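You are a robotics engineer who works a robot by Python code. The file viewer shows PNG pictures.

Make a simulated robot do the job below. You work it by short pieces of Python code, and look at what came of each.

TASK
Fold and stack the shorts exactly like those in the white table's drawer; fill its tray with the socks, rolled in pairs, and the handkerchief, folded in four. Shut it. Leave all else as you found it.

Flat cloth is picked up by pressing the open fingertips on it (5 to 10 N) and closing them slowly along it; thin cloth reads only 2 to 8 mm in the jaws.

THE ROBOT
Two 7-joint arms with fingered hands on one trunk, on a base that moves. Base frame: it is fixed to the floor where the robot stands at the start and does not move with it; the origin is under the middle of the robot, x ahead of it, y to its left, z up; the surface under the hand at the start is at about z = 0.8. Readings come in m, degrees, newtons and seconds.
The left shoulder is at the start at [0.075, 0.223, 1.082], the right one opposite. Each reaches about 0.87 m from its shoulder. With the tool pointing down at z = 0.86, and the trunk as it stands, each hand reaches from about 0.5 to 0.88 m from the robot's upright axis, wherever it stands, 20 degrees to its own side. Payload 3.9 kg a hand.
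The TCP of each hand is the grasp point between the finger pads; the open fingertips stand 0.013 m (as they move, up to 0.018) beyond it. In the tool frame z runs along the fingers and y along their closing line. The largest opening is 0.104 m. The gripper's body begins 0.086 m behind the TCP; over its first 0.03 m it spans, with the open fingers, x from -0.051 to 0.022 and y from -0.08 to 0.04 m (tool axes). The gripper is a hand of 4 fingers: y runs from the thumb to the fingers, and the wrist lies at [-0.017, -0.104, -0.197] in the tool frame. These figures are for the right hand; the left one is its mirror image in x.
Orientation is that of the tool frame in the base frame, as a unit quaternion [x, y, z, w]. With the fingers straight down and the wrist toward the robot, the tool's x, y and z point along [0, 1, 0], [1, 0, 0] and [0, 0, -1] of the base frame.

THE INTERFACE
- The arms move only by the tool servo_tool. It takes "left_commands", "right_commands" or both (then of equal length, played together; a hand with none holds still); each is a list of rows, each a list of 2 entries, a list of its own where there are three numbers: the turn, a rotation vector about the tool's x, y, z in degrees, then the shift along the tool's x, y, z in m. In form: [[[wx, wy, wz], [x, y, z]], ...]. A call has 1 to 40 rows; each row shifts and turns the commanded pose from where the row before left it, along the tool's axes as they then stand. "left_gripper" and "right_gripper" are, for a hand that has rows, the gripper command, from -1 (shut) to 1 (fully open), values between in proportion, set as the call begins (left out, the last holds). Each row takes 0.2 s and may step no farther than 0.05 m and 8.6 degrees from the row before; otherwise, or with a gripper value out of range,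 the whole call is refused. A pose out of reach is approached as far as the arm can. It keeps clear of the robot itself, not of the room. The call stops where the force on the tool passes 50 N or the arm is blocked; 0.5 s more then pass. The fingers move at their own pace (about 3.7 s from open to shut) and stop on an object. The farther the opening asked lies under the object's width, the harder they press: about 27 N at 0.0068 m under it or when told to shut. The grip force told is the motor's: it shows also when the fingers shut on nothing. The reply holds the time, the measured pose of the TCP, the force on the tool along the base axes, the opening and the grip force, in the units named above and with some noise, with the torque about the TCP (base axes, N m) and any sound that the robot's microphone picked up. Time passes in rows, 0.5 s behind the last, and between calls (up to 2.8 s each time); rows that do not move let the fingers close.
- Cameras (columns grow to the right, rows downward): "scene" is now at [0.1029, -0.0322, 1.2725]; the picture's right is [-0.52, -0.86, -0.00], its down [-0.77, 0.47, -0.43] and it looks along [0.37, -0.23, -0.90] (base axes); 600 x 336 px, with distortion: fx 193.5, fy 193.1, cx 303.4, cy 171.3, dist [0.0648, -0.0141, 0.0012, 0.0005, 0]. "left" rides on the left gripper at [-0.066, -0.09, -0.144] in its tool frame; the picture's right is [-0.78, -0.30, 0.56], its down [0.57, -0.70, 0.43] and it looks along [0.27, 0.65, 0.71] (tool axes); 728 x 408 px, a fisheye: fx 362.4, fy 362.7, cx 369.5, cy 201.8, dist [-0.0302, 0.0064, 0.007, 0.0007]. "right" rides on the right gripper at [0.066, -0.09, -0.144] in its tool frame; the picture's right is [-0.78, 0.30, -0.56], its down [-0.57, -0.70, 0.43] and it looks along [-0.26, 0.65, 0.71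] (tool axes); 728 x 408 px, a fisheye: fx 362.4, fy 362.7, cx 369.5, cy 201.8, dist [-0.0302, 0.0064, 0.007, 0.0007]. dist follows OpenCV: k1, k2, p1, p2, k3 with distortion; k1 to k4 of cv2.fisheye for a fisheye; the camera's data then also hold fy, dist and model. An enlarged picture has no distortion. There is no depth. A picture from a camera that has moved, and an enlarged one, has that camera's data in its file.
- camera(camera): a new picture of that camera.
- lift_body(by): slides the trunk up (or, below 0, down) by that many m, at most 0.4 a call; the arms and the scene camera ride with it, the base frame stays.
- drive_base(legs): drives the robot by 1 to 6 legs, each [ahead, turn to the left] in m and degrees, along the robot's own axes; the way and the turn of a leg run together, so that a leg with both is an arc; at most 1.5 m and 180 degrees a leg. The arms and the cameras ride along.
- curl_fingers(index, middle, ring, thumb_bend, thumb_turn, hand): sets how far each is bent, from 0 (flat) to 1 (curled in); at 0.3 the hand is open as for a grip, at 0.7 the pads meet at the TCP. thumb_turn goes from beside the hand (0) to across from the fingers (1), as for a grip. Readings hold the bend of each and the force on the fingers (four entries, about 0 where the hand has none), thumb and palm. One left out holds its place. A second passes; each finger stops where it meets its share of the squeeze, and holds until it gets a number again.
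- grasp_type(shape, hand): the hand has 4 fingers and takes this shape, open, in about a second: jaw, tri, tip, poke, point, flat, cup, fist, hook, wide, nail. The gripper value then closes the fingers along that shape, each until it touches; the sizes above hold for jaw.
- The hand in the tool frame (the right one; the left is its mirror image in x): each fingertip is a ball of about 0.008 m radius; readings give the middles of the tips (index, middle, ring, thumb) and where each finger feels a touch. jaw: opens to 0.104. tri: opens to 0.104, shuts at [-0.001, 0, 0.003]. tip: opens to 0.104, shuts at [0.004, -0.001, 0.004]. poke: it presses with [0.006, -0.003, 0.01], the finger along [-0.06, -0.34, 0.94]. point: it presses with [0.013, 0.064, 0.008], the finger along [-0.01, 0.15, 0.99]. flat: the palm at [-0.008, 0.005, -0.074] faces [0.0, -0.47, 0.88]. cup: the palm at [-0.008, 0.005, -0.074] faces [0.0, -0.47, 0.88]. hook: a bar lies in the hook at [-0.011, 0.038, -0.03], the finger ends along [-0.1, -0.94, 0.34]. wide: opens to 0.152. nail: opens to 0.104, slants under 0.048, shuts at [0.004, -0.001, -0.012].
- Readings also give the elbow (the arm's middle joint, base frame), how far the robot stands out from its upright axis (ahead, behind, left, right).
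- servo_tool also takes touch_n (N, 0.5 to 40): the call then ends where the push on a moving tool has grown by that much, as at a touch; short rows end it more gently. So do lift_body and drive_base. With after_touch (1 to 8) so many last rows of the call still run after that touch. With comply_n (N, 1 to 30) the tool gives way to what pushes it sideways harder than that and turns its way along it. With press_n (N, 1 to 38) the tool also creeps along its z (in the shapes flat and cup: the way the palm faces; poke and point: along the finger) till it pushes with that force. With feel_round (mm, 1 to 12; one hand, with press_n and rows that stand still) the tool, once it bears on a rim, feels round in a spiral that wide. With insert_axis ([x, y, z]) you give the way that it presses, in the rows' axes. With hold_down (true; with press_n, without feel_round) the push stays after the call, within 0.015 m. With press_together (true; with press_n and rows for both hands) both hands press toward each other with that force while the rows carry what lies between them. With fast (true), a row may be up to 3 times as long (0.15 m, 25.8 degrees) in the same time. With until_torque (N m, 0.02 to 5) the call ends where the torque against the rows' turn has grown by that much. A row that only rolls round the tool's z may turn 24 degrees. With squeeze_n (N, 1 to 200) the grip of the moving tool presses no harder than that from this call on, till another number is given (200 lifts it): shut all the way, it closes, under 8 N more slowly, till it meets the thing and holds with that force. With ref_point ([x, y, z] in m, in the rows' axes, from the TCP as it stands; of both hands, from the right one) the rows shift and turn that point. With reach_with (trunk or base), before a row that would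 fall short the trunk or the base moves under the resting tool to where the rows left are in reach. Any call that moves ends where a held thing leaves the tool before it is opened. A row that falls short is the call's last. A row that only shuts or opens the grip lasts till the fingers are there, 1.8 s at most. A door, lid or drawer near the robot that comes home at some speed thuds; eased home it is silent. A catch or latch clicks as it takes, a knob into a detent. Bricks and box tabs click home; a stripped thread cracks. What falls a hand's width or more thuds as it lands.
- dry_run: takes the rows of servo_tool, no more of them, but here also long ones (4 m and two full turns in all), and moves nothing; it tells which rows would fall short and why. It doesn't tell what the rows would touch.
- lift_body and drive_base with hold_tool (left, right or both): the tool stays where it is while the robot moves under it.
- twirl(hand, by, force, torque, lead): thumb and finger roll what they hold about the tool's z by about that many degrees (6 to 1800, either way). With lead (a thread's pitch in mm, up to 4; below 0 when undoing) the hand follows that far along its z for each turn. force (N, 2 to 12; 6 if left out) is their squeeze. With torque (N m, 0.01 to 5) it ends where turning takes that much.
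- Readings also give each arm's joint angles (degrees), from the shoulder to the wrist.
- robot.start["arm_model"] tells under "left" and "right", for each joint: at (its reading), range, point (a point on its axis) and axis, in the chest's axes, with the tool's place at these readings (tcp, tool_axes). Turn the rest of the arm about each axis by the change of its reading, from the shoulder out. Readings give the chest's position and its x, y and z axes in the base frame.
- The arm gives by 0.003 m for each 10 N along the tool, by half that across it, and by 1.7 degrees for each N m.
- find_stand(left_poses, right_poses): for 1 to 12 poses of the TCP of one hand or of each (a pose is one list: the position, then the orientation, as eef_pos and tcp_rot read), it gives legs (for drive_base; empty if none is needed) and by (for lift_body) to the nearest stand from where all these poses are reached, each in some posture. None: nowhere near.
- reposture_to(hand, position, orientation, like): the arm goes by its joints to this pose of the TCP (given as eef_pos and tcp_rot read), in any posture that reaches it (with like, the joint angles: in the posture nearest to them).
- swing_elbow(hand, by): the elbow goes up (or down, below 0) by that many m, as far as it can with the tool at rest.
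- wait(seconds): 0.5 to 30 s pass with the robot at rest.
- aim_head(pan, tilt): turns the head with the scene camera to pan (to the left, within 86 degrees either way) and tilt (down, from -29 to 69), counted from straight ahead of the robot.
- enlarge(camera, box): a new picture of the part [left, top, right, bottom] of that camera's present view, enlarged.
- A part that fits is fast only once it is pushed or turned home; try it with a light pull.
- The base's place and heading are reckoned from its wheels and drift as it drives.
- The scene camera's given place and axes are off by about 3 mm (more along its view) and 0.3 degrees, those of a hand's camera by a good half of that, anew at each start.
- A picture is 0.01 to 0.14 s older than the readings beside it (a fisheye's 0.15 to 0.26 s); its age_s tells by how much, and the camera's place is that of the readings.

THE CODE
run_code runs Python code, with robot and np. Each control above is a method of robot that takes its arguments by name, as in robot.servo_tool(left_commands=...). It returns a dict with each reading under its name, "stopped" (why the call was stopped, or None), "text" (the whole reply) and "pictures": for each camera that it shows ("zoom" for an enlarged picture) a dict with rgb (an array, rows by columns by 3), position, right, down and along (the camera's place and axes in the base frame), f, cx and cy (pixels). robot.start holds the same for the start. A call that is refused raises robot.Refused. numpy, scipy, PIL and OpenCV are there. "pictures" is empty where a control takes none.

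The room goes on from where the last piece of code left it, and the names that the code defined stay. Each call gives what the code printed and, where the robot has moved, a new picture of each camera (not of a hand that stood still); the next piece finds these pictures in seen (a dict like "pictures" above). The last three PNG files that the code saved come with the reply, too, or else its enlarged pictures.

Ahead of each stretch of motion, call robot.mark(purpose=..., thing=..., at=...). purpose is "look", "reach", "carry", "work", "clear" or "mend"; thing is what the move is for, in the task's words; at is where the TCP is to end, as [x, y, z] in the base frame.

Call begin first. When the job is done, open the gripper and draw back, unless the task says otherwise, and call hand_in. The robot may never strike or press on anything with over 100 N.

Request:
begin()

```text
The code runs in /workdir/runs/start0.
t: 0.0
left_eef_pos: [0.4313, -0.071, 0.8111]
left_tcp_rot: [0.708, 0.706, 0.0, -0.005]
left_ft_force: [0.0, 0.0, 0.0]
left_moment: [0.0, 0.0, 0.0]
left_gripper_width: 0.1038
left_grip_force: 0.1
left_shape: jaw
left_bend: [0.3, 0.3, 0.3, 0.3, 0.98]
left_finger forces: [0.1, 0.0, 0.0, 0.0, 0.1, 0.0]
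left_fingertips: [[-0.0122, 0.0588, 0.0035], [0.0105, 0.0596, 0.0036], [0.0355, 0.0594, 0.0001], [-0.0005, -0.0598, 0.0008]]
left_joint angles: [14.1, -5.7, -53.9, 113.5, -24.1, -104.4, 48.5]
left_elbow: [0.154, 0.1668, 0.8079]
right_eef_pos: [0.3313, -0.5102, 0.8471]
right_tcp_rot: [0.71, 0.704, -0.002, 0.001]
right_ft_force: [0.0, 0.0, 0.0]
right_moment: [0.0, 0.0, 0.0]
right_gripper_width: 0.1038
right_grip_force: 0.2
right_shape: jaw
right_bend: [0.3, 0.3, 0.3, 0.3, 0.98]
right_finger forces: [0.0, 0.0, 0.0, 0.0, 0.1, 0.0]
right_fingertips: [[0.0125, 0.0594, 0.0025], [-0.0112, 0.0597, 0.0043], [-0.0349, 0.0586, -0.0003], [-0.0002, -0.0609, 0.0014]]
right_joint angles: [-37.6, 40.4, 45.7, 135.0, 65.5, -77.3, -3.7]
right_elbow: [-0.0832, -0.414, 0.9181]
trunk travel left (down, up): [-0.534, 0.406]
robot x, y, heading: [0.0014, 0.0001, 0.1]
stands out: [0.51, 0.24, 0.29, 0.56]
chest position: [0.0001, -0.0004, 1.0813]
chest axes: [[1.0, 0.0, -0.0001], [0.0, 1.0, 0.0002], [0.0001, -0.0002, 1.0]]
head pan, tilt: [-31.2, 64.2]
at 0 s; pictures: scene, right, left
```

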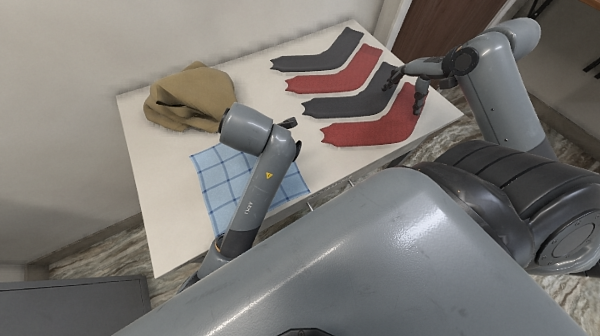

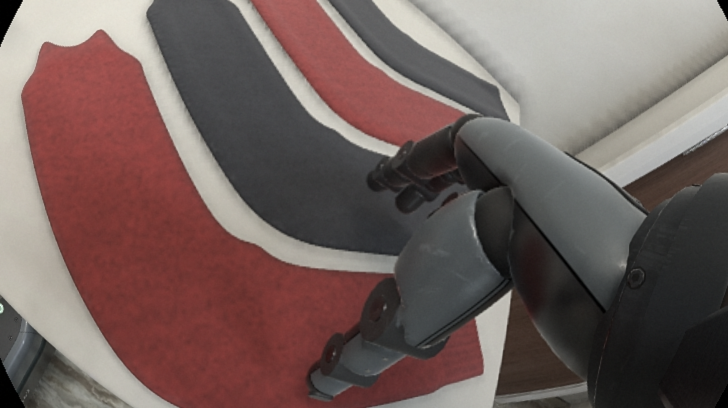

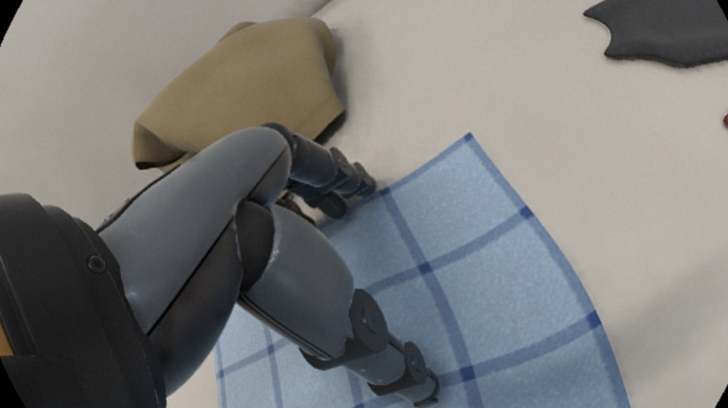

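```python
import json
print(robot.start.keys())
print(robot.start['arm_model'])
for k,v in robot.start['pictures'].items():
    print(k,{a:(b if a!='rgb' else b.shape) for a,b in v.items()})
r=robot.enlarge(camera='scene',box=[100,0,500,290])
print(r['text'])
print({a:(b if a!='rgb' else b.shape) for a,b in r['pictures']['zoom'].items()})
```

```text
dict_keys(['stopped', 'text', 't', 'left_eef_pos', 'left_tcp_rot', 'left_ft_force', 'left_moment', 'left_gripper_width', 'left_grip_force', 'left_shape', 'left_bend', 'left_finger forces', 'left_fingertips', 'left_joint angles', 'left_elbow', 'right_eef_pos', 'right_tcp_rot', 'right_ft_force', 'right_moment', 'right_gripper_width', 'right_grip_force', 'right_shape', 'right_bend', 'right_finger forces', 'right_fingertips', 'right_joint angles', 'right_elbow', 'trunk travel left (down, up)', 'robot x, y, heading', 'stands out', 'chest position', 'chest axes', 'head pan, tilt', 'pictures', 'arm_model'])
{'left': {'at': [14.05, -5.72, -53.92, 113.46, -24.08, -104.39, 48.46], 'range': [[-66.0, 170.0], [-23.0, 147.0], [-147.0, 147.0], [2.0, 144.0], [-164.0, 164.0], [-115.0, 115.0], [-172.0, 172.0]], 'point': [[0.0699, 0.1537, 0.0], [0.0749, 0.2231, 0.0006], [0.0943, 0.2137, -0.0834], [0.1543, 0.1667, -0.2733], [0.2061, 0.074, -0.2344], [0.3278, -0.0549, -0.0729], [0.3606, -0.0546, -0.117]], 'axis': [[0.0, -0.9554, -0.2954], [0.9701, -0.0717, 0.232], [-0.2237, 0.108, 0.9687], [-0.8396, -0.526, -0.1353], [-0.365, 0.7309, -0.5767], [-0.6025, -0.6577, -0.4522], [-0.5968, -0.0049, 0.8024]], 'slides': [False, False, False, False, False, False, False], 'tcp': [0.431, -0.0703, -0.2702], 'tool_axes': [[0.0029, 1.0, 0.0082], [1.0, -0.0028, -0.0063], [-0.0062, 0.0083, -0.9999]]}, 'right': {'at': [-37.58, 40.45, 45.73, 135.0, 65.53, -77.34,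 -3.66], 'range': [[-66.0, 170.0], [-23.0, 147.0], [-147.0, 147.0], [2.0, 144.0], [-164.0, 164.0], [-115.0, 115.0], [-172.0, 172.0]], 'point': [[0.0699, -0.1534, 0.0001], [0.0574, -0.2216, 0.0042], [0.0088, -0.273, -0.046], [-0.083, -0.4134, -0.1631], [0.0196, -0.4478, -0.1305], [0.2267, -0.5249, -0.0374], [0.2598, -0.5254, -0.0813]], 'axis': [[0.0, -0.9553, 0.2957], [-0.7925, 0.1803, 0.5826], [-0.5603, -0.5925, -0.5788], [-0.3994, -0.4189, 0.8155], [0.9093, -0.0677, 0.4106], [-0.0591, -0.9977, -0.0335], [0.6012, -0.0088, -0.7991]], 'slides': [False, False, False, False, False, False, False], 'tcp': [0.3312, -0.5099, -0.2341], 'tool_axes': [[0.0082, 1.0, -0.0048], [1.0, -0.0082, -0.0008], [-0.0008, -0.0048, -1.0]]}}
scene {'position': array([ 0.1029, -0.0322,  1.2725]), 'right': array([-5.177e-01, -8.555e-01, -1.000e-04]), 'down': array([-0.7704,  0.4663, -0.4349]), 'along': array([ 0.3721, -0.2251, -0.9005]), 'f': 193.5, 'cx': 303.4, 'cy': 171.3, 'fy': 193.1, 'dist': array([ 0.0648, -0.0141,  0.0012,  0.0005,  0.    ]), 'model': 'radial', 'age_s': 0.117, 'rgb': (336, 600, 3)}
right {'position': array([ 0.2415, -0.4426,  0.9908]), 'right': array([ 0.291 , -0.7753,  0.5606]), 'down': array([-0.7056, -0.5696, -0.4215]), 'along': array([ 0.6461, -0.2729, -0.7128]), 'f': 362.4, 'cx': 369.5, 'cy': 201.8, 'fy': 362.7, 'dist': array([-0.0302,  0.0064,  0.007 ,  0.0007]), 'model': 'fisheye', 'age_s': 0.21, 'rgb': (408, 728, 3)}
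left {'position': array([ 0.3428, -0.1381,  0.9544]), 'right': array([-0.3012, -0.7705, -0.5618]), 'down': array([-0.7027,  0.5776, -0.4154]), 'along': array([ 0.6447,  0.2696, -0.7153]), 'f': 362.4, 'cx': 369.5, 'cy': 201.8, 'fy': 362.7, 'dist': array([-0.0302,  0.0064,  0.007 ,  0.0007]), 'model': 'fisheye', 'age_s': 0.202, 'rgb': (408, 728, 3)}
1.18 times; it has an f, cx and cy of its own
{'position': array([ 0.1029, -0.0322,  1.2725]), 'right': array([-5.177e-01, -8.555e-01, -1.000e-04]), 'down': array([-0.7704,  0.4663, -0.4349]), 'along': array([ 0.3721, -0.2251, -0.9005]), 'f': 228.0, 'cx': 303.8, 'cy': 194.9, 'age_s': 0.117, 'rgb': (332, 600, 3)}
at 0 s; pictures: 002_zoom.png
```

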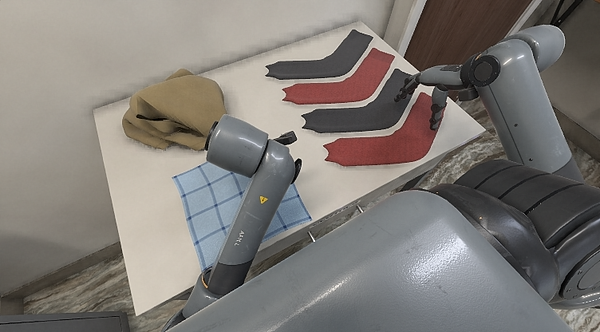

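```python
import cv2
from PIL import Image
from scipy.spatial.transform import Rotation as R
np.set_printoptions(precision=4,suppress=True,linewidth=160)
def camM(p): return np.array([p['right'],p['down'],p['along']]).T
def Kof(p): return np.array([[p['f'],0,p['cx']],[0,p.get('fy',p['f']),p['cy']],[0,0,1.]])
def proj(p,P):
    P=np.atleast_2d(np.array(P,float)); Q=(P-np.array(p['position']))@camM(p)
    m=p.get('model'); K=Kof(p)
    if m=='fisheye':
        r=np.hypot(Q[:,0],Q[:,1]); th=np.arctan2(r,Q[:,2]); d=p['dist']
        td=th*(1+d[0]*th**2+d[1]*th**4+d[2]*th**6+d[3]*th**8); s=td/np.maximum(r,1e-9)
        x,y=Q[:,0]*s,Q[:,1]*s
    else:
        z=np.maximum(Q[:,2],1e-6); x,y=Q[:,0]/z,Q[:,1]/z
        if m=='radial':
            d=p['dist']; r2=x*x+y*y; bad=r2>4.2; k=1+d[0]*r2+d[1]*r2**2+d[4]*r2**3
            x,y=x*k+2*d[2]*x*y+d[3]*(r2+2*x*x), y*k+d[2]*(r2+2*y*y)+2*d[3]*x*y
            x=np.where(bad,1e3,x)
    return np.c_[K[0,0]*x+K[0,2],K[1,1]*y+K[1,2]]
def ray(p,uv):
    uv=np.atleast_2d(np.array(uv,float)); K=Kof(p); m=p.get('model')
    if m=='fisheye':
        x=(uv[:,0]-K[0,2])/K[0,0]; y=(uv[:,1]-K[1,2])/K[1,1]; td=np.hypot(x,y); th=td.copy(); d=p['dist']
        for i in range(30): th=td/(1+d[0]*th**2+d[1]*th**4+d[2]*th**6+d[3]*th**8)
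        s=np.sin(th)/np.maximum(td,1e-9); v=np.c_[x*s,y*s,np.cos(th)]
    elif m=='radial':
        n=cv2.undistortPointsIter(uv.reshape(-1,1,2),K,np.array(p['dist']),None,None,(3,100,1e-9)).reshape(-1,2); v=np.c_[n,np.ones(len(n))]
    else:
        v=np.c_[(uv[:,0]-K[0,2])/K[0,0],(uv[:,1]-K[1,2])/K[1,1],np.ones(len(uv))]
    v=v@camM(p).T
    return v/np.linalg.norm(v,axis=1,keepdims=True)
def onz(p,uv,z):
    v=ray(p,uv); o=np.array(p['position']); t=(z-o[2])/v[:,2]
    return o+v*t[:,None]
def tri(*pu):
    A=np.zeros((3,3)); b=np.zeros(3); L=[]
    for p,uv in pu:
        v=ray(p,uv)[0]; o=np.array(p['position']); M=np.eye(3)-np.outer(v,v); A+=M; b+=M@o; L.append((M,o))
    X=np.linalg.solve(A,b)
    return X,[round(float(np.linalg.norm(M@(X-o))),4) for M,o in L]
def ortho(p,z,xr,yr,res=0.001,grid=0.05):
    xs=np.arange(xr[1],xr[0],-res); ys=np.arange(yr[1],yr[0],-res)
    X,Y=np.meshgrid(xs,ys,indexing='ij'); P=np.c_[X.ravel(),Y.ravel(),np.full(X.size,z)]
    uv=proj(p,P).astype(np.float32)
    im=cv2.remap(np.ascontiguousarray(p['rgb']),uv[:,0].reshape(X.shape),uv[:,1].reshape(X.shape),cv2.INTER_CUBIC)
    if grid: im=drawgrid(im,xr,yr,res,grid)
    return im
def drawgrid(im,xr,yr,res,grid):
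    ov=im.copy()
    for x in np.arange(np.ceil(xr[0]/grid)*grid,xr[1],grid):
        v=int(round((xr[1]-x)/res)); cv2.line(ov,(0,v),(im.shape[1],v),(0,255,0),1)
    for y in np.arange(np.ceil(yr[0]/grid)*grid,yr[1],grid):
        u=int(round((yr[1]-y)/res)); cv2.line(ov,(u,0),(u,im.shape[0]),(0,255,0),1)
    im=cv2.addWeighted(im,0.75,ov,0.25,0)
    for x in np.arange(np.ceil(xr[0]/grid)*grid,xr[1],grid):
        v=int(round((xr[1]-x)/res)); cv2.putText(im,'%.2f'%x,(0,v-2),0,0.38,(255,255,0),1)
    for y in np.arange(np.ceil(yr[0]/grid)*grid,yr[1],grid):
        u=int(round((yr[1]-y)/res)); cv2.putText(im,'%.2f'%y,(u-14,10),0,0.36,(255,255,0),1)
    return im
def save(n,im): Image.fromarray(im).save(n+'.png')
def zoom(cam,box):
    return robot.enlarge(camera=cam,box=[int(b) for b in box])['pictures']['zoom']
S0=robot.start['pictures']
z1=zoom('scene',[240,10,440,160]); z2=zoom('scene',[120,40,320,240]); z3=zoom('scene',[260,140,420,240])
for i,z in enumerate([z1,z2,z3]):
    print(z['rgb'].shape); save('z%d'%i,cv2.resize(z['rgb'],None,fx=2,fy=2,interpolation=cv2.INTER_CUBIC))
```

```text
(332, 600, 3)
(332, 600, 3)
(332, 600, 3)
at 0 s; pictures: z0.png, z1.png, z2.png
```

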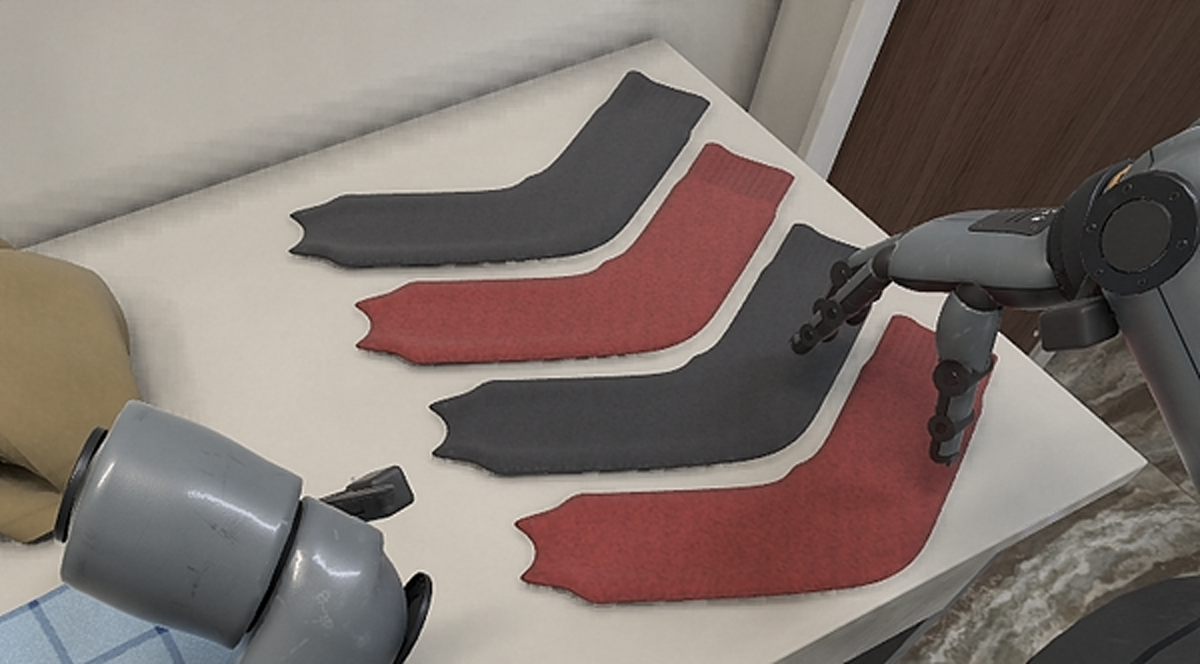

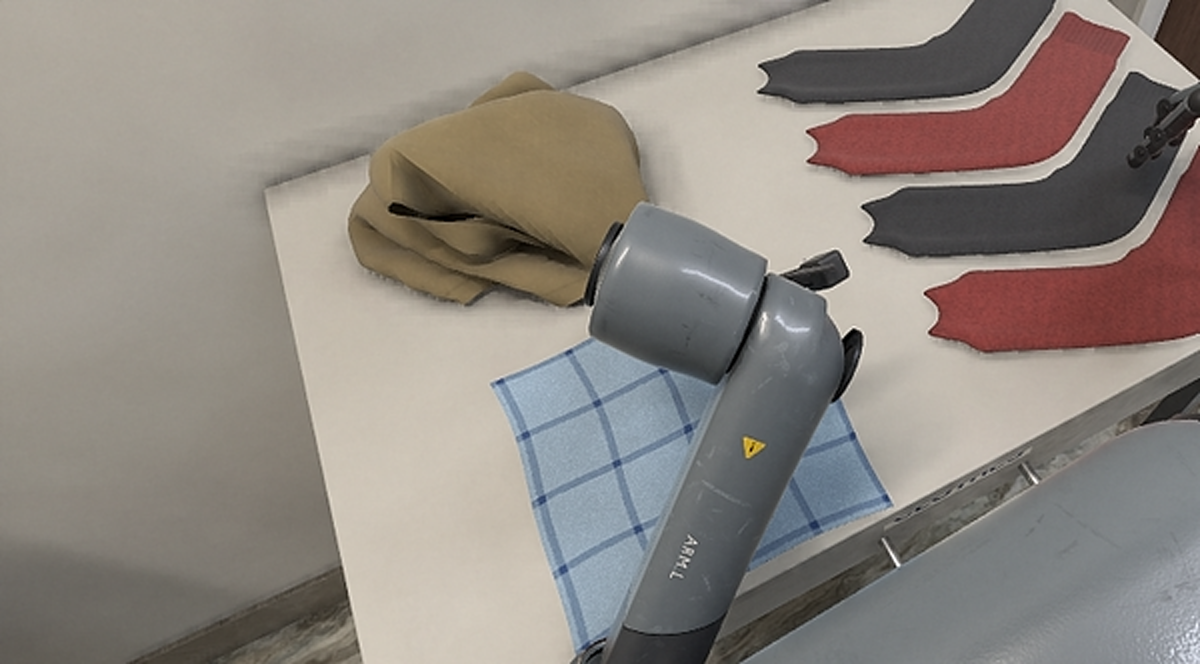

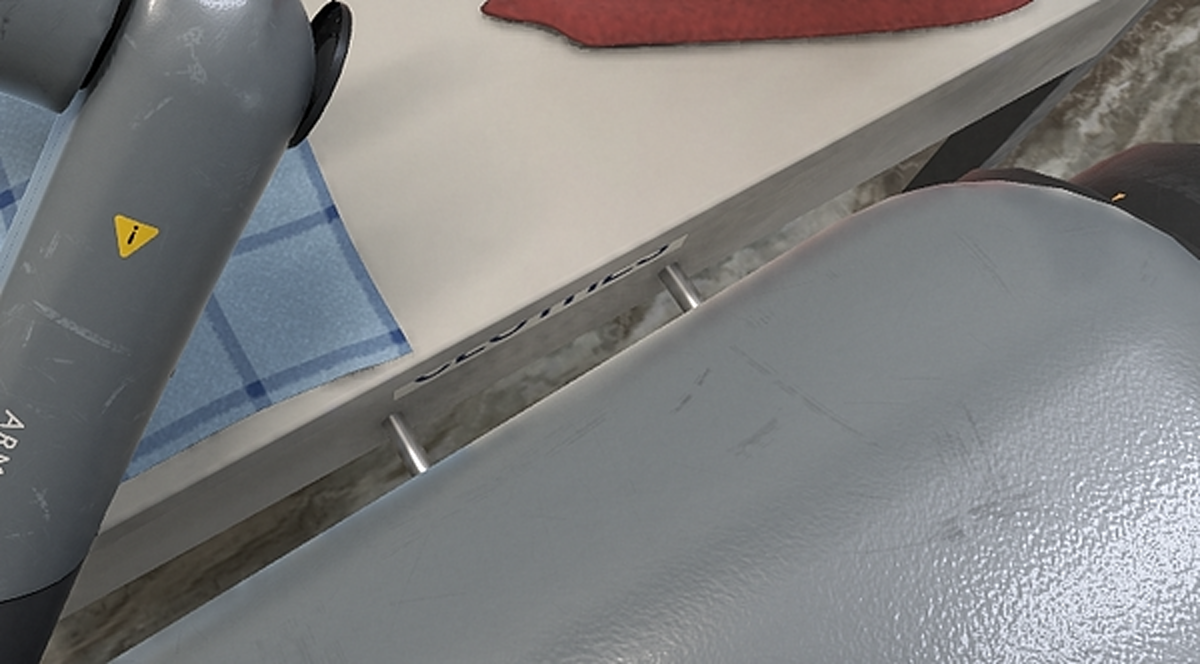

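```python
h=lambda u,v:((u-0.5)/2,(v-0.5)/2)
print(tri((z1,h(523,580)),(S0['right'],(44,43))))
print(tri((z1,h(515,524)),(S0['right'],(101,30))))
print(tri((z1,h(430,406)),(S0['left'],(584,13))))
print(tri((z1,h(433,456)),(S0['left'],(605,56))))
print(tri((z1,h(709,103)),(S0['right'],(503,118))))
print(tri((z1,h(655,38)),(S0['right'],(520,105))))
save('o',ortho(S0['scene'],0.77,(0.0,0.85),(-0.8,0.45),0.00125))
```

```text
(array([ 0.3545, -0.2462,  0.7981]), [0.0005, 0.0005])
(array([ 0.3957, -0.2671,  0.7966]), [0.0008, 0.0008])
(array([ 0.5208, -0.2787,  0.7848]), [0.0031, 0.0031])
(array([ 0.473 , -0.2515,  0.7922]), [0.003, 0.003])
(array([ 0.6709, -0.6445,  0.8152]), [0.0017, 0.0017])
(array([ 0.8147, -0.7069,  0.793 ]), [0.005, 0.005])
at 0 s; pictures: o.png
```

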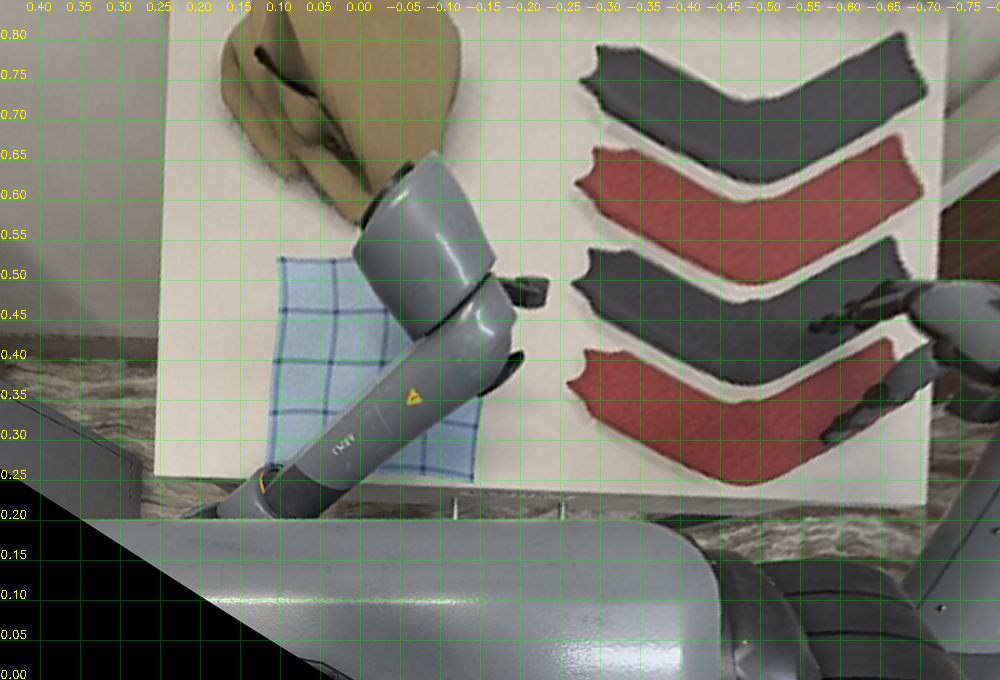

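```python
zs=zoom('scene',[135,50,245,140]); save('z0',cv2.resize(zs['rgb'],None,fx=2,fy=2,interpolation=cv2.INTER_CUBIC))
zl=zoom('left',[110,0,380,190]); save('z1',zl['rgb'])
save('o',ortho(S0['scene'],0.79,(0.1,0.95),(-0.8,0.45),0.00125))
print(onz(S0['scene'],[(117,96),(155,277),(464,115),(353,19)],0.79))
```

```text
[[ 0.8451  0.2211  0.79  ]
 [ 0.2523  0.2449  0.79  ]
 [ 0.2118 -0.6765  0.79  ]
 [ 0.809  -0.705   0.79  ]]
at 0 s; pictures: z0.png, z1.png, o.png
```

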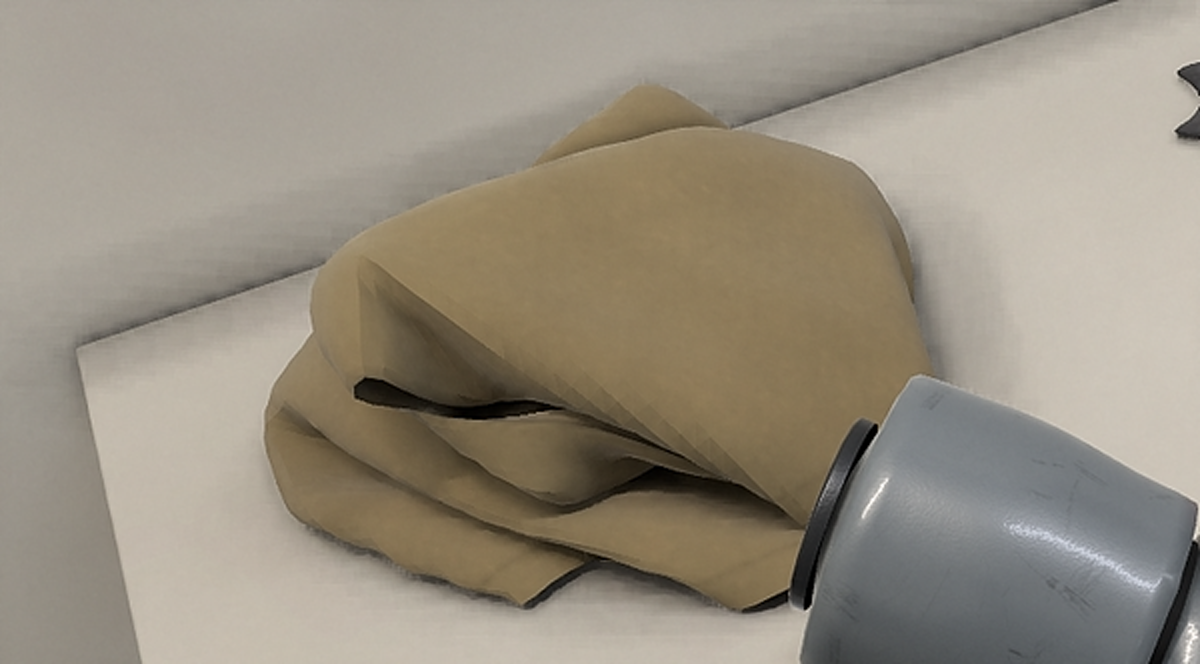

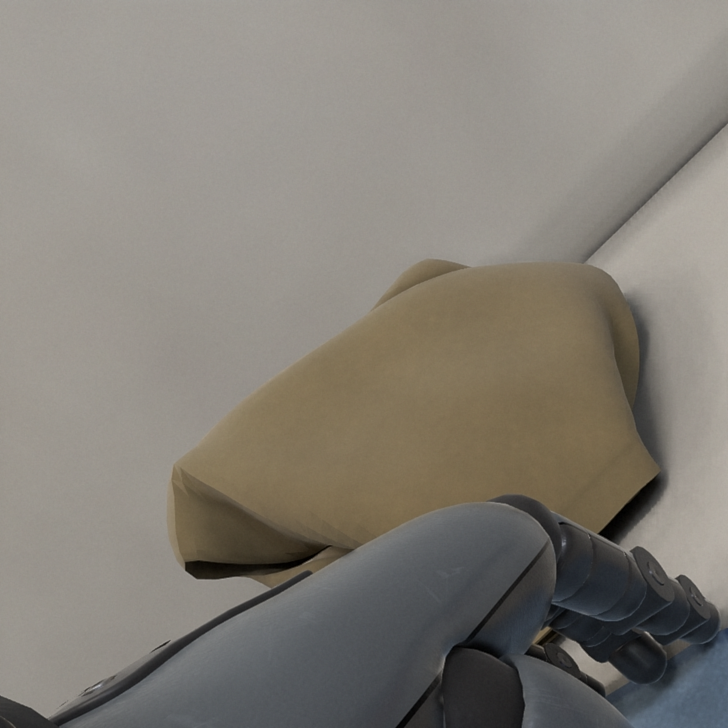

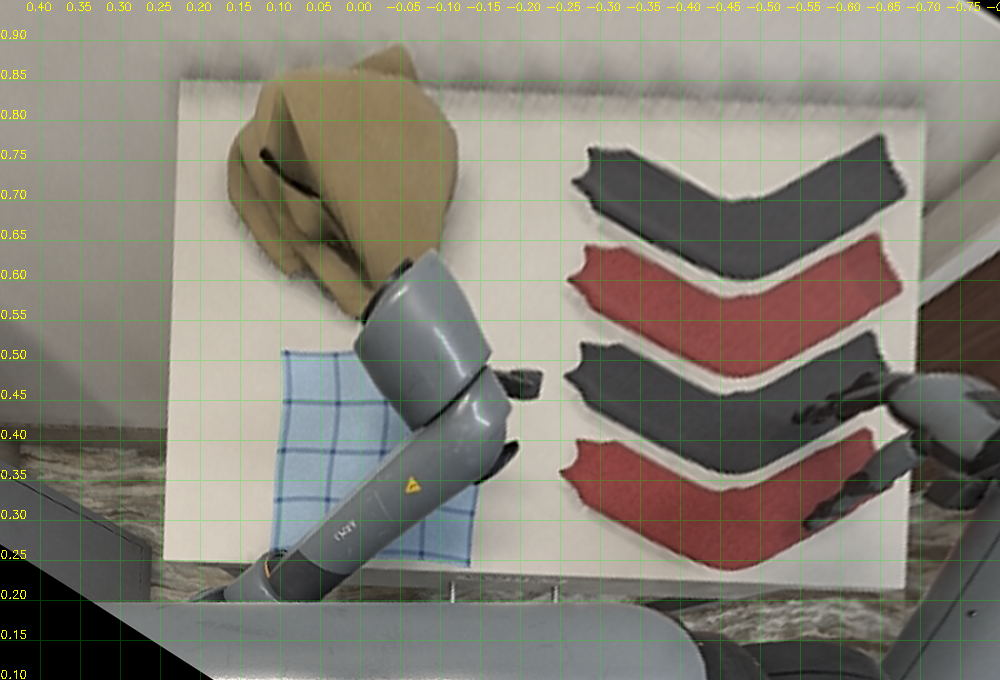

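```python
ST=dict(robot.start)
def upd(r,show=False):
    global ST
    for k,v in r.items():
        if k!='pictures': ST[k]=v
    if r.get('stopped'): print('STOPPED:',r['stopped'])
    if show: print(r['text'])
    return r
robot.mark(purpose='look',thing='room beside the white table',at=list(ST['left_eef_pos']))
r=upd(robot.aim_head(pan=80,tilt=45),True)
pL=robot.camera(camera='scene')['pictures']['scene']; save('z0',cv2.resize(pL['rgb'],None,fx=2,fy=2,interpolation=cv2.INTER_CUBIC))
r=upd(robot.aim_head(pan=-80,tilt=45))
pR=robot.camera(camera='scene')['pictures']['scene']; save('z1',cv2.resize(pR['rgb'],None,fx=2,fy=2,interpolation=cv2.INTER_CUBIC))
print(pL['position'],pR['position'])
```

```text
t: 2.3
left_eef_pos: [0.4313, -0.071, 0.8111]
left_tcp_rot: [0.708, 0.706, 0.0, -0.005]
left_ft_force: [0.0, 0.0, -0.1]
left_moment: [0.01, -0.01, 0.0]
left_gripper_width: 0.1038
left_grip_force: 0.1
left_shape: jaw
left_bend: [0.3, 0.3, 0.3, 0.3, 0.98]
left_finger forces: [0.0, 0.1, 0.0, 0.1, 0.0, 0.0]
left_fingertips: [[-0.0122, 0.0588, 0.0035], [0.0105, 0.0596, 0.0036], [0.0355, 0.0594, 0.0001], [-0.0005, -0.0598, 0.0008]]
left_joint angles: [14.1, -5.7, -53.9, 113.5, -24.1, -104.4, 48.5]
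left_elbow: [0.154, 0.1668, 0.8079]
right_eef_pos: [0.3313, -0.5102, 0.8471]
right_tcp_rot: [0.71, 0.704, -0.002, 0.001]
right_ft_force: [-0.1, 0.0, -0.1]
right_moment: [0.0, -0.02, 0.0]
right_gripper_width: 0.1038
right_grip_force: 0.0
right_shape: jaw
right_bend: [0.3, 0.3, 0.3, 0.3, 0.98]
right_finger forces: [0.0, 0.1, 0.1, 0.0, 0.1, 0.1]
right_fingertips: [[0.0125, 0.0594, 0.0025], [-0.0112, 0.0597, 0.0043], [-0.0349, 0.0586, -0.0003], [-0.0002, -0.0609, 0.0014]]
right_joint angles: [-37.6, 40.4, 45.7, 135.0, 65.5, -77.3, -3.7]
right_elbow: [-0.0832, -0.414, 0.9181]
trunk travel left (down, up): [-0.534, 0.406]
robot x, y, heading: [0.0014, 0.0001, 0.1]
stands out: [0.51, 0.24, 0.29, 0.56]
chest position: [0.0001, -0.0004, 1.0813]
chest axes: [[1.0, 0.0, -0.0001], [0.0, 1.0, 0.0002], [0.0001, -0.0002, 1.0]]
head pan, tilt: [79.9, 45.0]
[0.0643 0.0798 1.2967] [ 0.0644 -0.0804  1.2967]
at 5 s; pictures: scene, z0.png, z1.png
```

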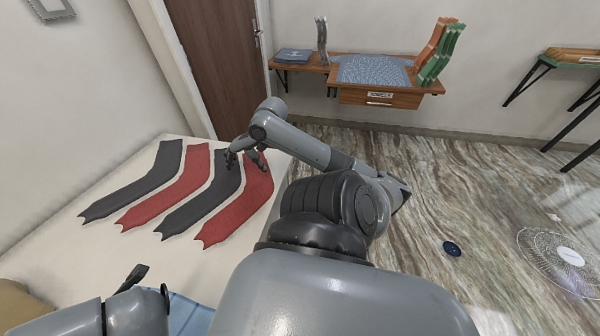

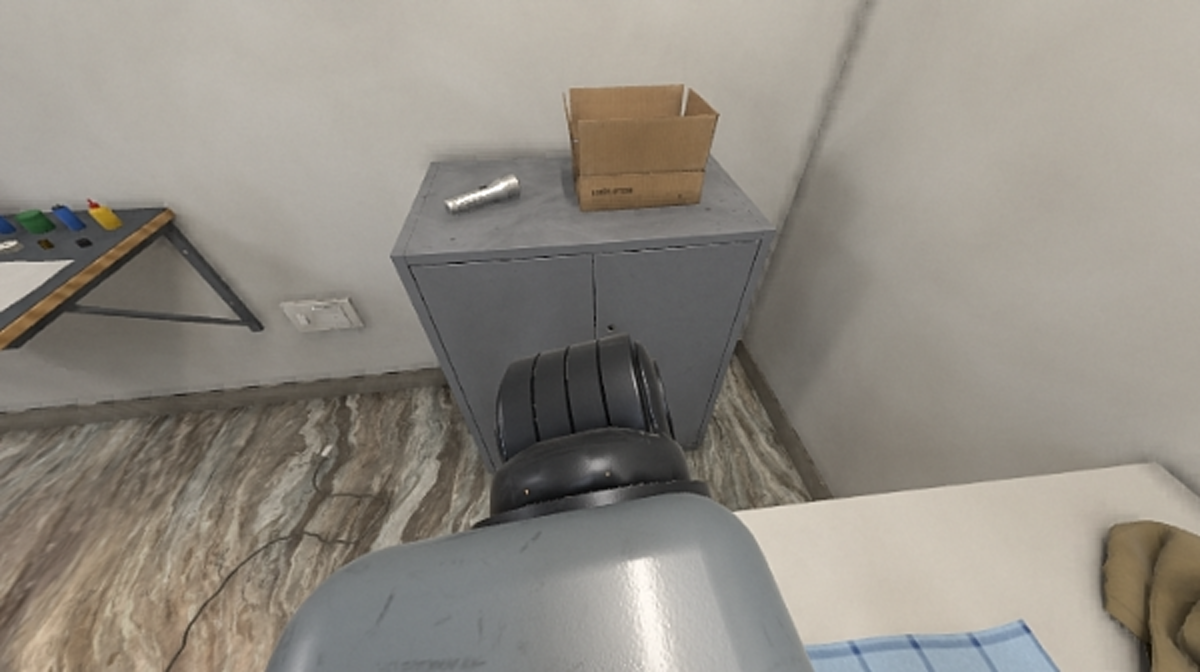

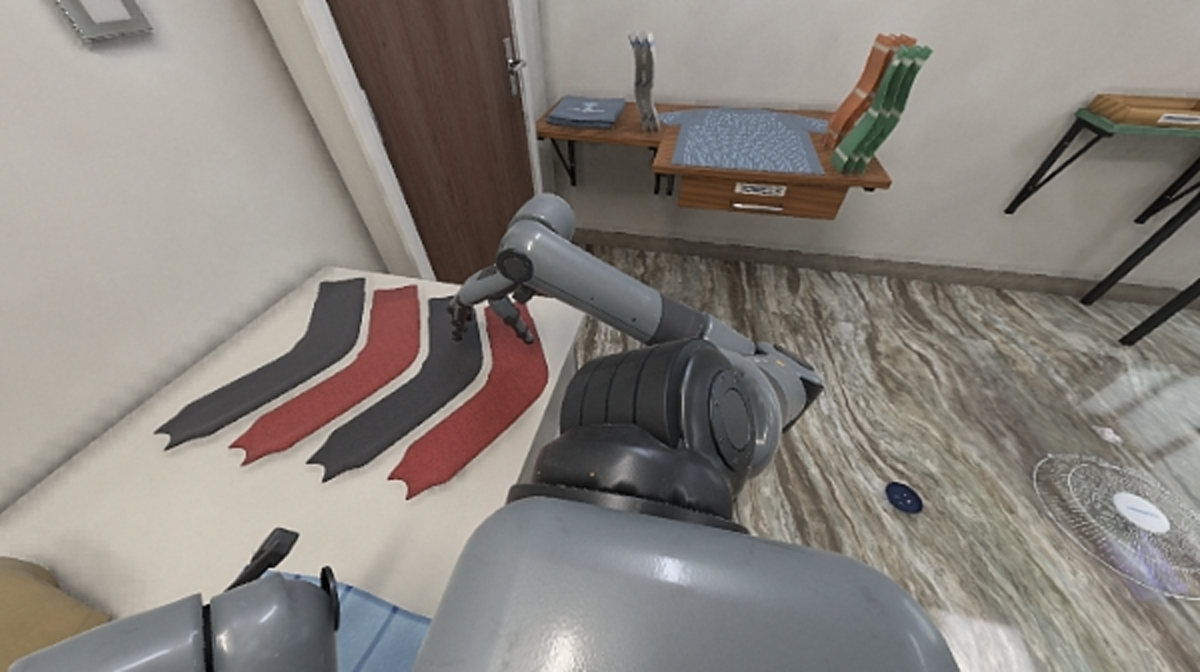

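```python
print('cab floor',onz(pL,[h(495,475),h(697,447),h(740,345),h(445,385)],0))
print('cable',onz(pL,[h(325,450),h(303,532),h(375,495),h(355,543),h(170,668)],0))
print('lid,fan',onz(pR,[h(903,497),h(1033,490),h(1140,512),h(1100,560),h(1190,595),h(1105,435)],0))
print('wall right',onz(pR,[h(600,248),h(1100,300),h(1125,343)],0))
for zt in (0.9,0.95,1.0): print(zt,onz(pL,[h(390,257),h(775,232)],zt))
print(onz(pR,[h(887,187),h(655,170)],0.79))
```

```text
cab floor [[-0.2105  0.7828  0.    ]
 [ 0.5232  0.7621  0.    ]
 [ 0.9008  1.2376  0.    ]
 [-0.4297  1.2313  0.    ]]
cable [[-0.8121  0.9978  0.    ]
 [-0.7817  0.7081  0.    ]
 [-0.5974  0.7875  0.    ]
 [-0.6183  0.6426  0.    ]
 [-0.9775  0.4253  0.    ]]
lid,fan [[-0.7936 -0.8222  0.    ]
 [-1.2081 -0.931   0.    ]
 [-1.4859 -0.9145  0.    ]
 [-1.2725 -0.7327  0.    ]
 [-1.4523 -0.6776  0.    ]
 [-1.5714 -1.2125  0.    ]]
wall right [[ 0.4851 -2.182   0.    ]
 [-2.0691 -2.0929  0.    ]
 [-1.9724 -1.7669  0.    ]]
0.9 [[-0.2173  0.7597  0.9   ]
 [ 0.5179  0.7222  0.9   ]]
0.95 [[-0.1818  0.674   0.95  ]
 [ 0.4607  0.6412  0.95  ]]
1.0 [[-0.1463  0.5883  1.    ]
 [ 0.4035  0.5602  1.    ]]
[[-0.5416 -1.3657  0.79  ]
 [ 0.1406 -1.4024  0.79  ]]
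at 5 s; pictures: none, as the robot has not moved
```

```python
robot.mark(purpose='reach',thing="white table's drawer",at=[0.18,-0.21,0.73])
r=upd(robot.lift_body(by=0.12))
r=upd(robot.aim_head(pan=-15,tilt=48))
r=upd(robot.drive_base(legs=[[-0.45,-2.5]]),True)
```

```text
t: 12.6
left_eef_pos: [-0.013, -0.0795, 0.931]
left_tcp_rot: [0.721, 0.693, 0.001, -0.005]
left_ft_force: [0.3, 0.1, -0.2]
left_moment: [-0.01, 0.03, -0.01]
left_gripper_width: 0.1038
left_grip_force: 0.1
left_shape: jaw
left_bend: [0.3, 0.3, 0.3, 0.3, 0.98]
left_finger forces: [0.1, 0.0, 0.1, 0.0, 0.0, 0.0]
left_fingertips: [[-0.0122, 0.0588, 0.0035], [0.0105, 0.0596, 0.0036], [0.0355, 0.0594, 0.0001], [-0.0005, -0.0598, 0.0008]]
left_joint angles: [18.3, -1.4, -55.6, 114.6, -18.8, -106.3, 53.6]
left_elbow: [-0.257, 0.186, 0.9321]
right_eef_pos: [-0.1301, -0.5147, 0.9675]
right_tcp_rot: [0.724, 0.69, -0.001, 0.001]
right_ft_force: [0.0, 0.0, -0.1]
right_moment: [0.0, -0.01, 0.0]
right_gripper_width: 0.1038
right_grip_force: 0.0
right_shape: jaw
right_bend: [0.3, 0.3, 0.3, 0.3, 0.98]
right_finger forces: [0.0, 0.1, 0.0, 0.0, 0.0, 0.0]
right_fingertips: [[0.0125, 0.0594, 0.0025], [-0.0112, 0.0597, 0.0043], [-0.035, 0.0602, 0.0005], [-0.0002, -0.0609, 0.0014]]
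right_joint angles: [-37.5, 40.4, 45.7, 135.0, 65.5, -77.4, -3.6]
right_elbow: [-0.5391, -0.402, 1.038]
trunk travel left (down, up): [-0.654, 0.286]
robot x, y, heading: [-0.4406, 0.0086, -2.3]
stands out: [0.51, 0.24, 0.29, 0.56]
chest position: [-0.4413, 0.0078, 1.2016]
chest axes: [[0.9992, -0.039, 0.0008], [0.039, 0.9992, 0.0002], [-0.0008, -0.0002, 1.0]]
head pan, tilt: [-15.1, 47.9]
at 13 s; pictures: scene, right, left
```

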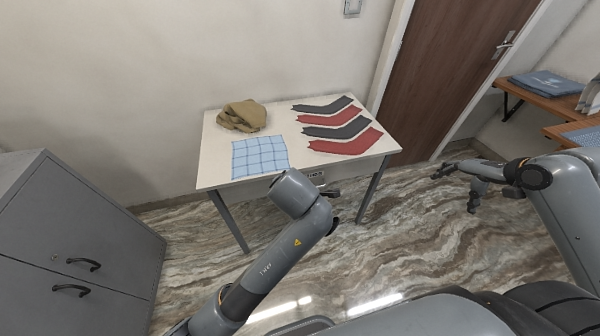

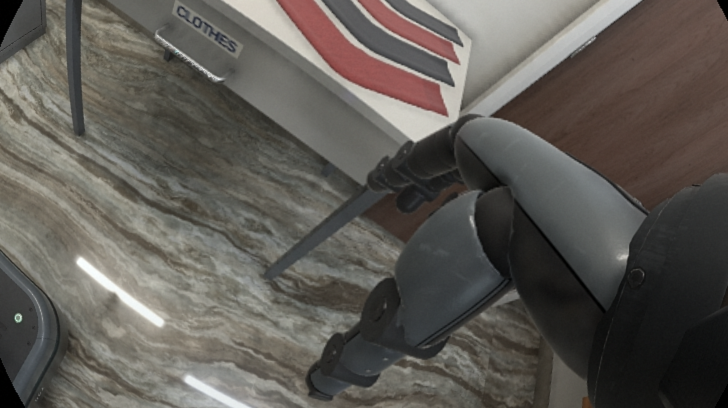

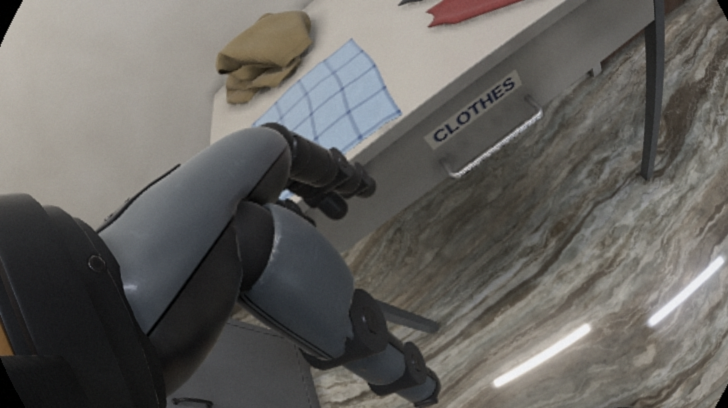

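```python
P1=dict(seen)
za=zoom('left',[400,20,620,220]); zb=zoom('right',[130,0,290,120]); zc=zoom('scene',[185,85,415,215])
save('z0',za['rgb']); save('z1',zb['rgb']); save('z2',cv2.resize(zc['rgb'],None,fx=2,fy=2,interpolation=cv2.INTER_CUBIC))
```

```text
at 13 s; pictures: z0.png, z1.png, z2.png
```

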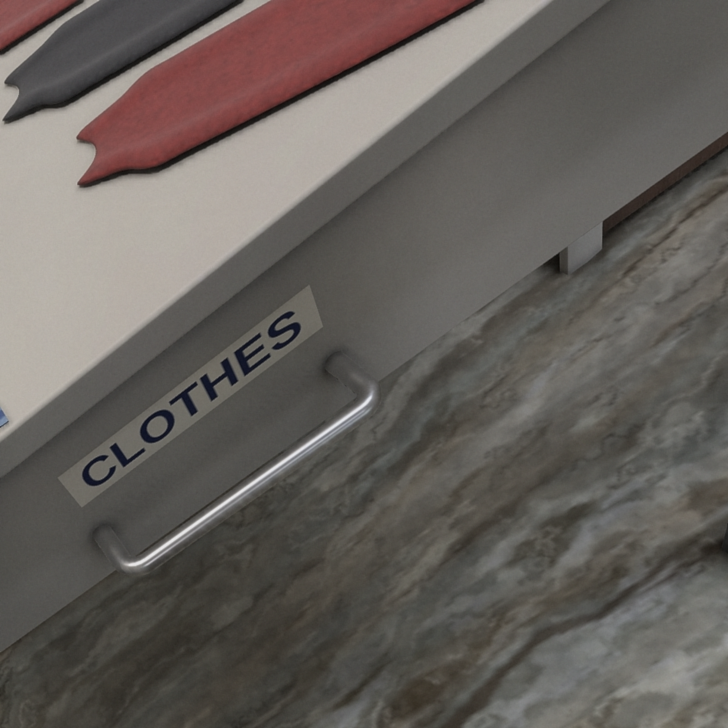

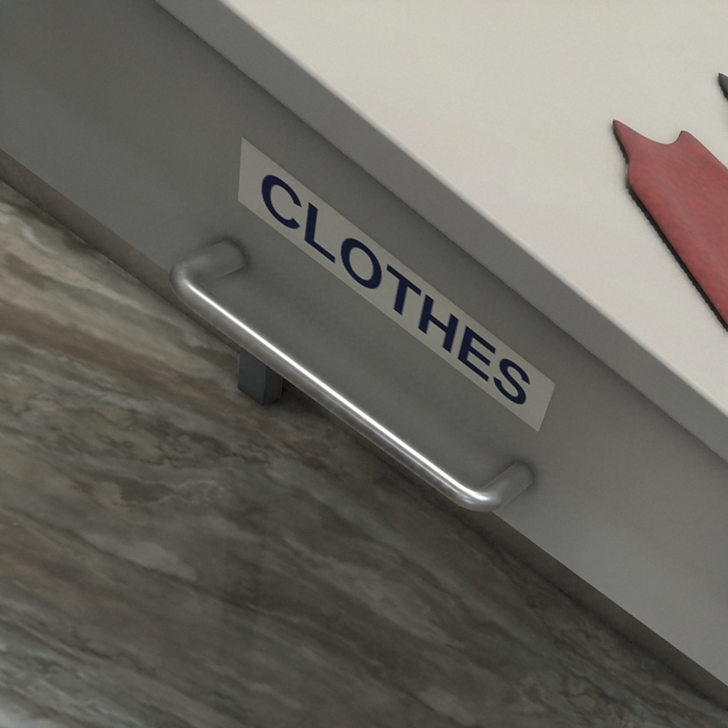

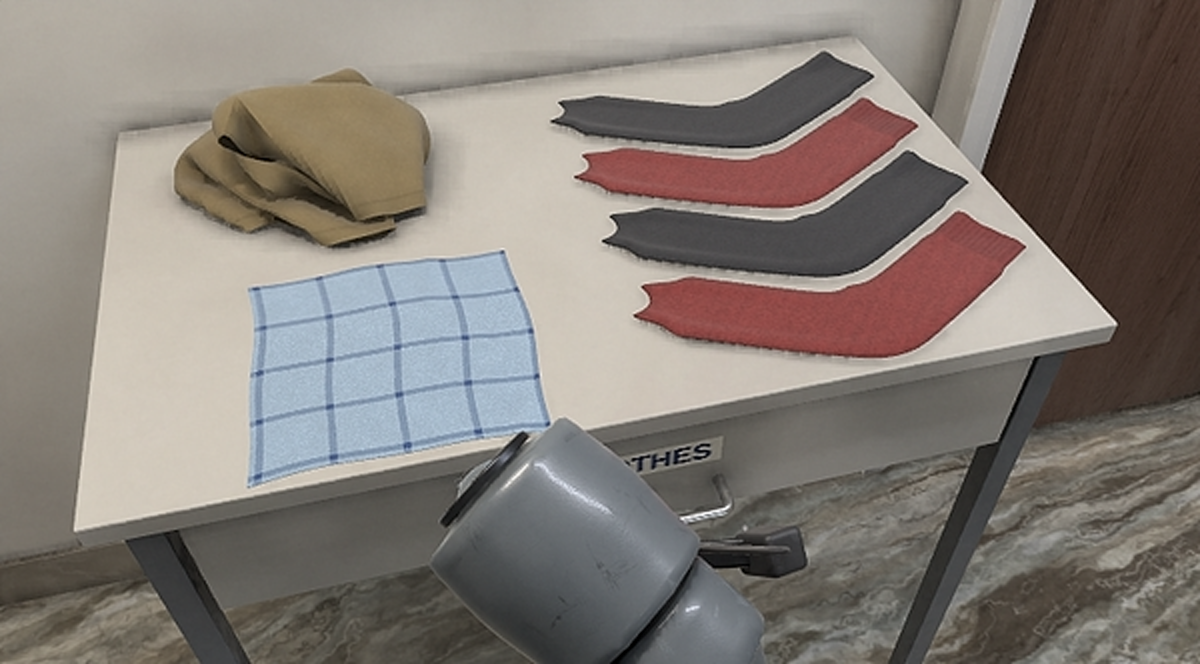

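```python
print('label',tri((za,(58,476)),(zb,(242,138))),tri((za,(309,285)),(zb,(555,385))),tri((za,(323,328)),(zb,(539,431))))
print('post base',tri((za,(104,537)),(zb,(232,254))),tri((za,(337,365)),(zb,(520,476))))
print('bend',tri((za,(131,564)),(zb,(183,277))),tri((za,(369,396)),(zb,(483,501))))
print('toe',tri((za,(78,185)),(zb,(614,121))),tri((za,(78,137)),(zb,(683,131))))
print('corner',tri((zc,h(75,530)),(S0['scene'],(155,277))),tri((zc,h(1117,323)),(z1,h(1147,462))))
print(onz(zc,[h(75,530),h(1117,323),h(855,37),h(119,131)],0.79))
```

```text
label (array([ 0.2549, -0.1349,  0.7224]), [0.0041, 0.0041]) (array([ 0.2481, -0.2984,  0.7225]), [0.0049, 0.0049]) (array([ 0.2482, -0.2981,  0.69  ]), [0.0059, 0.0059])
post base (array([ 0.2532, -0.1334,  0.6581]), [0.0062, 0.0062]) (array([ 0.2458, -0.2979,  0.6586]), [0.0052, 0.0052])
bend (array([ 0.2171, -0.1362,  0.6631]), [0.0046, 0.0046]) (array([ 0.2141, -0.2948,  0.6584]), [0.0053, 0.0053])
toe (array([ 0.3654, -0.246 ,  0.7884]), [0.0048, 0.0048]) (array([ 0.4035, -0.2676,  0.7893]), [0.0049, 0.0049])
corner (array([0.2514, 0.2437, 0.7947]), [0.0014, 0.0014]) (array([ 0.2125, -0.668 ,  0.7998]), [0.0012, 0.0012])
[[ 0.2567  0.2471  0.79  ]
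 [ 0.2221 -0.6801  0.79  ]
 [ 0.8171 -0.7031  0.79  ]
 [ 0.8624  0.2278  0.79  ]]
at 13 s; pictures: none, as the robot has not moved
```

```python
from scipy.spatial.transform import Slerp
R0=R.from_matrix(np.array([[0,1,0],[1,0,0],[0,0,-1.]]).T)
def ori(yaw=0,pitch=0,roll=0):
    return R.from_euler('z',yaw,degrees=True)*R.from_euler('x',roll,degrees=True)*R.from_euler('y',-pitch,degrees=True)*R0
def cur(hand): return np.array(ST[hand+'_eef_pos'],float),R.from_quat(ST[hand+'_tcp_rot'])
def seglen(a,b,step,ang):
    return max(np.linalg.norm(np.array(b[0])-a[0])/step,np.degrees((a[1].inv()*b[1]).magnitude())/ang)
def interp(a,b,n):
    s=Slerp([0,1],R.concatenate([a[1],b[1]]))
    return [(np.array(a[0])+(np.array(b[0])-a[0])*t,s(t)) for t in np.arange(1,n+1)/n]
def torows(start,poses):
    rows=[]; p,q=start
    for P,Q in poses:
        rows.append([[float(x) for x in np.degrees((q.inv()*Q).as_rotvec())],[float(x) for x in q.inv().apply(np.array(P)-p)]]); p,q=np.array(P),Q
    return rows
def plan(left=None,right=None,step=0.04,ang=8.0,start=None):
    W={k:v for k,v in (('left',left),('right',right)) if v is not None}
    st={k:(start[k] if start else cur(k)) for k in W}; last=dict(st); out={k:[] for k in W}
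    n=max(len(v) for v in W.values())
    for i in range(n):
        tg={}
        for k,v in W.items():
            w=v[min(i,len(v)-1)]
            tg[k]=(np.array(w[0],float) if w[0] is not None else last[k][0], w[1] if w[1] is not None else last[k][1])
        s=step[i] if isinstance(step,(list,tuple)) else step
        m=max(1,int(np.ceil(max(seglen(last[k],tg[k],s,ang) for k in W)-1e-6)))
        for k in W: out[k]+=interp(last[k],tg[k],m); last[k]=tg[k]
    return {k+'_commands':torows(st[k],out[k]) for k in W}
def brief():
    for k in ('left','right'):
        print(k,np.array(ST[k+'_eef_pos']),'F',ST[k+'_ft_force'],'w',ST[k+'_gripper_width'],'gf',ST[k+'_grip_force'],'elb',ST[k+'_elbow'],'q',ST[k+'_joint angles'])
    print('t',ST['t'],'base',ST['robot x, y, heading'],'chest z',ST['chest position'][2])
def gv(w): return float(np.clip(w/0.104*2-1,-1,1))
def move(left=None,right=None,step=0.04,ang=8.0,lg=None,rg=None,quiet=False,tail=0,**kw):
    c=plan(left,right,step,ang)
    for k in c: c[k]+= [[[0,0,0],[0,0,0]]]*tail
    n=len(next(iter(c.values())))
    for i in range(0,n,40):
        a={k:v[i:i+40] for k,v in c.items()}
        if lg is not None and i==0: a['left_gripper']=lg
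        if rg is not None and i==0: a['right_gripper']=rg
        r=upd(robot.servo_tool(**a,**kw))
        extra=[l for l in r['text'].split('\n') if ':' not in l or l.split(':')[0] not in robot.start]
        if extra: print('  >>',extra)
        if r['stopped']: break
    if not quiet: brief()
    return r
def dry(left=None,right=None,step=0.05,ang=8.5):
    c=plan(left,right,step,ang)
    if len(next(iter(c.values())))>40: c=plan(left,right,0.15,25)
    r=robot.dry_run(**c); print(r['text']); return r
TY=-2.3
ex=np.array([np.cos(np.radians(TY)),np.sin(np.radians(TY)),0]); ey=np.array([-ex[1],ex[0],0]); ez=np.array([0,0,1.])
H=np.array([0.213,-0.215,0.661]); qh=ori(TY,50)
dry(right=[(H-0.08*ex+0.06*ez,qh),(H,qh),(H-0.35*ex,qh)],step=0.1,ang=20)
dry(left=[([-0.05,0.33,0.98],ori(TY,0))])
```

```text
every row is in reach
right fingertips at the last pose, as now bent (base frame): [[-0.096, -0.191, 0.704], [-0.095, -0.214, 0.704], [-0.099, -0.238, 0.706], [-0.174, -0.2, 0.614]]
left hand would fall short: row 6, 7, 8, 9 (row 6: the arm would meet the robot's body; short by 0.046 m and 0.0 degrees; another posture of the arm reaches the last pose; with reach_with the robot looks for a place from which the rows are in reach)
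left fingertips at the last pose, as now bent (base frame): [[0.01, 0.316, 0.978], [0.012, 0.339, 0.977], [0.013, 0.363, 0.981], [-0.108, 0.332, 0.98]]
at 13 s; pictures: scene
```

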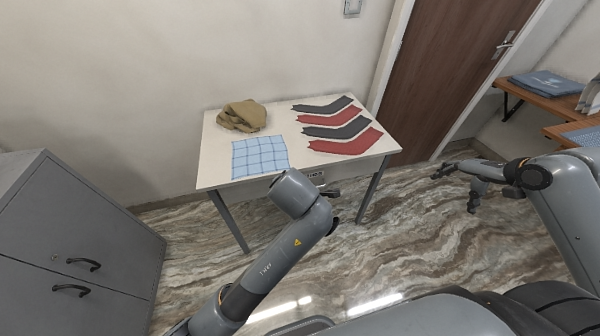

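```python
Lp=([0.09,0.30,0.96],ori(TY,0))
pre=H-0.07*qh.apply([0,0,1])
r=dry(left=[Lp],right=[(pre,qh)])
if 'every row is in reach' in r['text']:
    robot.mark(purpose='reach',thing="white table's drawer handle",at=list(H))
    move(left=[Lp],right=[(pre,qh)],rg=gv(0.042))
```

```text
every row is in reach
left fingertips at the last pose, as now bent (base frame): [[0.15, 0.285, 0.957], [0.152, 0.308, 0.956], [0.153, 0.332, 0.96], [0.031, 0.302, 0.959]]
right fingertips at the last pose, as now bent (base frame): [[0.2, -0.202, 0.748], [0.201, -0.225, 0.749], [0.197, -0.249, 0.751], [0.122, -0.211, 0.659]]
  >> ["left joints allow a turn about the tool's z of: [220.0, -90.0]", "right joints allow a turn about the tool's z of: [0.0, -330.0]"]
left [0.0899 0.3003 0.9604] F [-0.1, 0.0, 0.2] w 0.1038 gf 0.1 elb [-0.2979, 0.3801, 0.9619] q [5.4, 32.6, 0.4, 127.7, 26.7, -91.6, 20.1]
right [ 0.159  -0.2127  0.7057] F [0.1, 0.1, 0.2] w 0.0429 gf 0.2 elb [-0.3679, -0.1899, 0.913] q [-3.8, -5.1, -6.1, 74.2, 17.6, 17.1, -22.2]
t 15.8 base [-0.4406, 0.0086, -2.3] chest z 1.2017
at 16 s; pictures: scene, right, left
```

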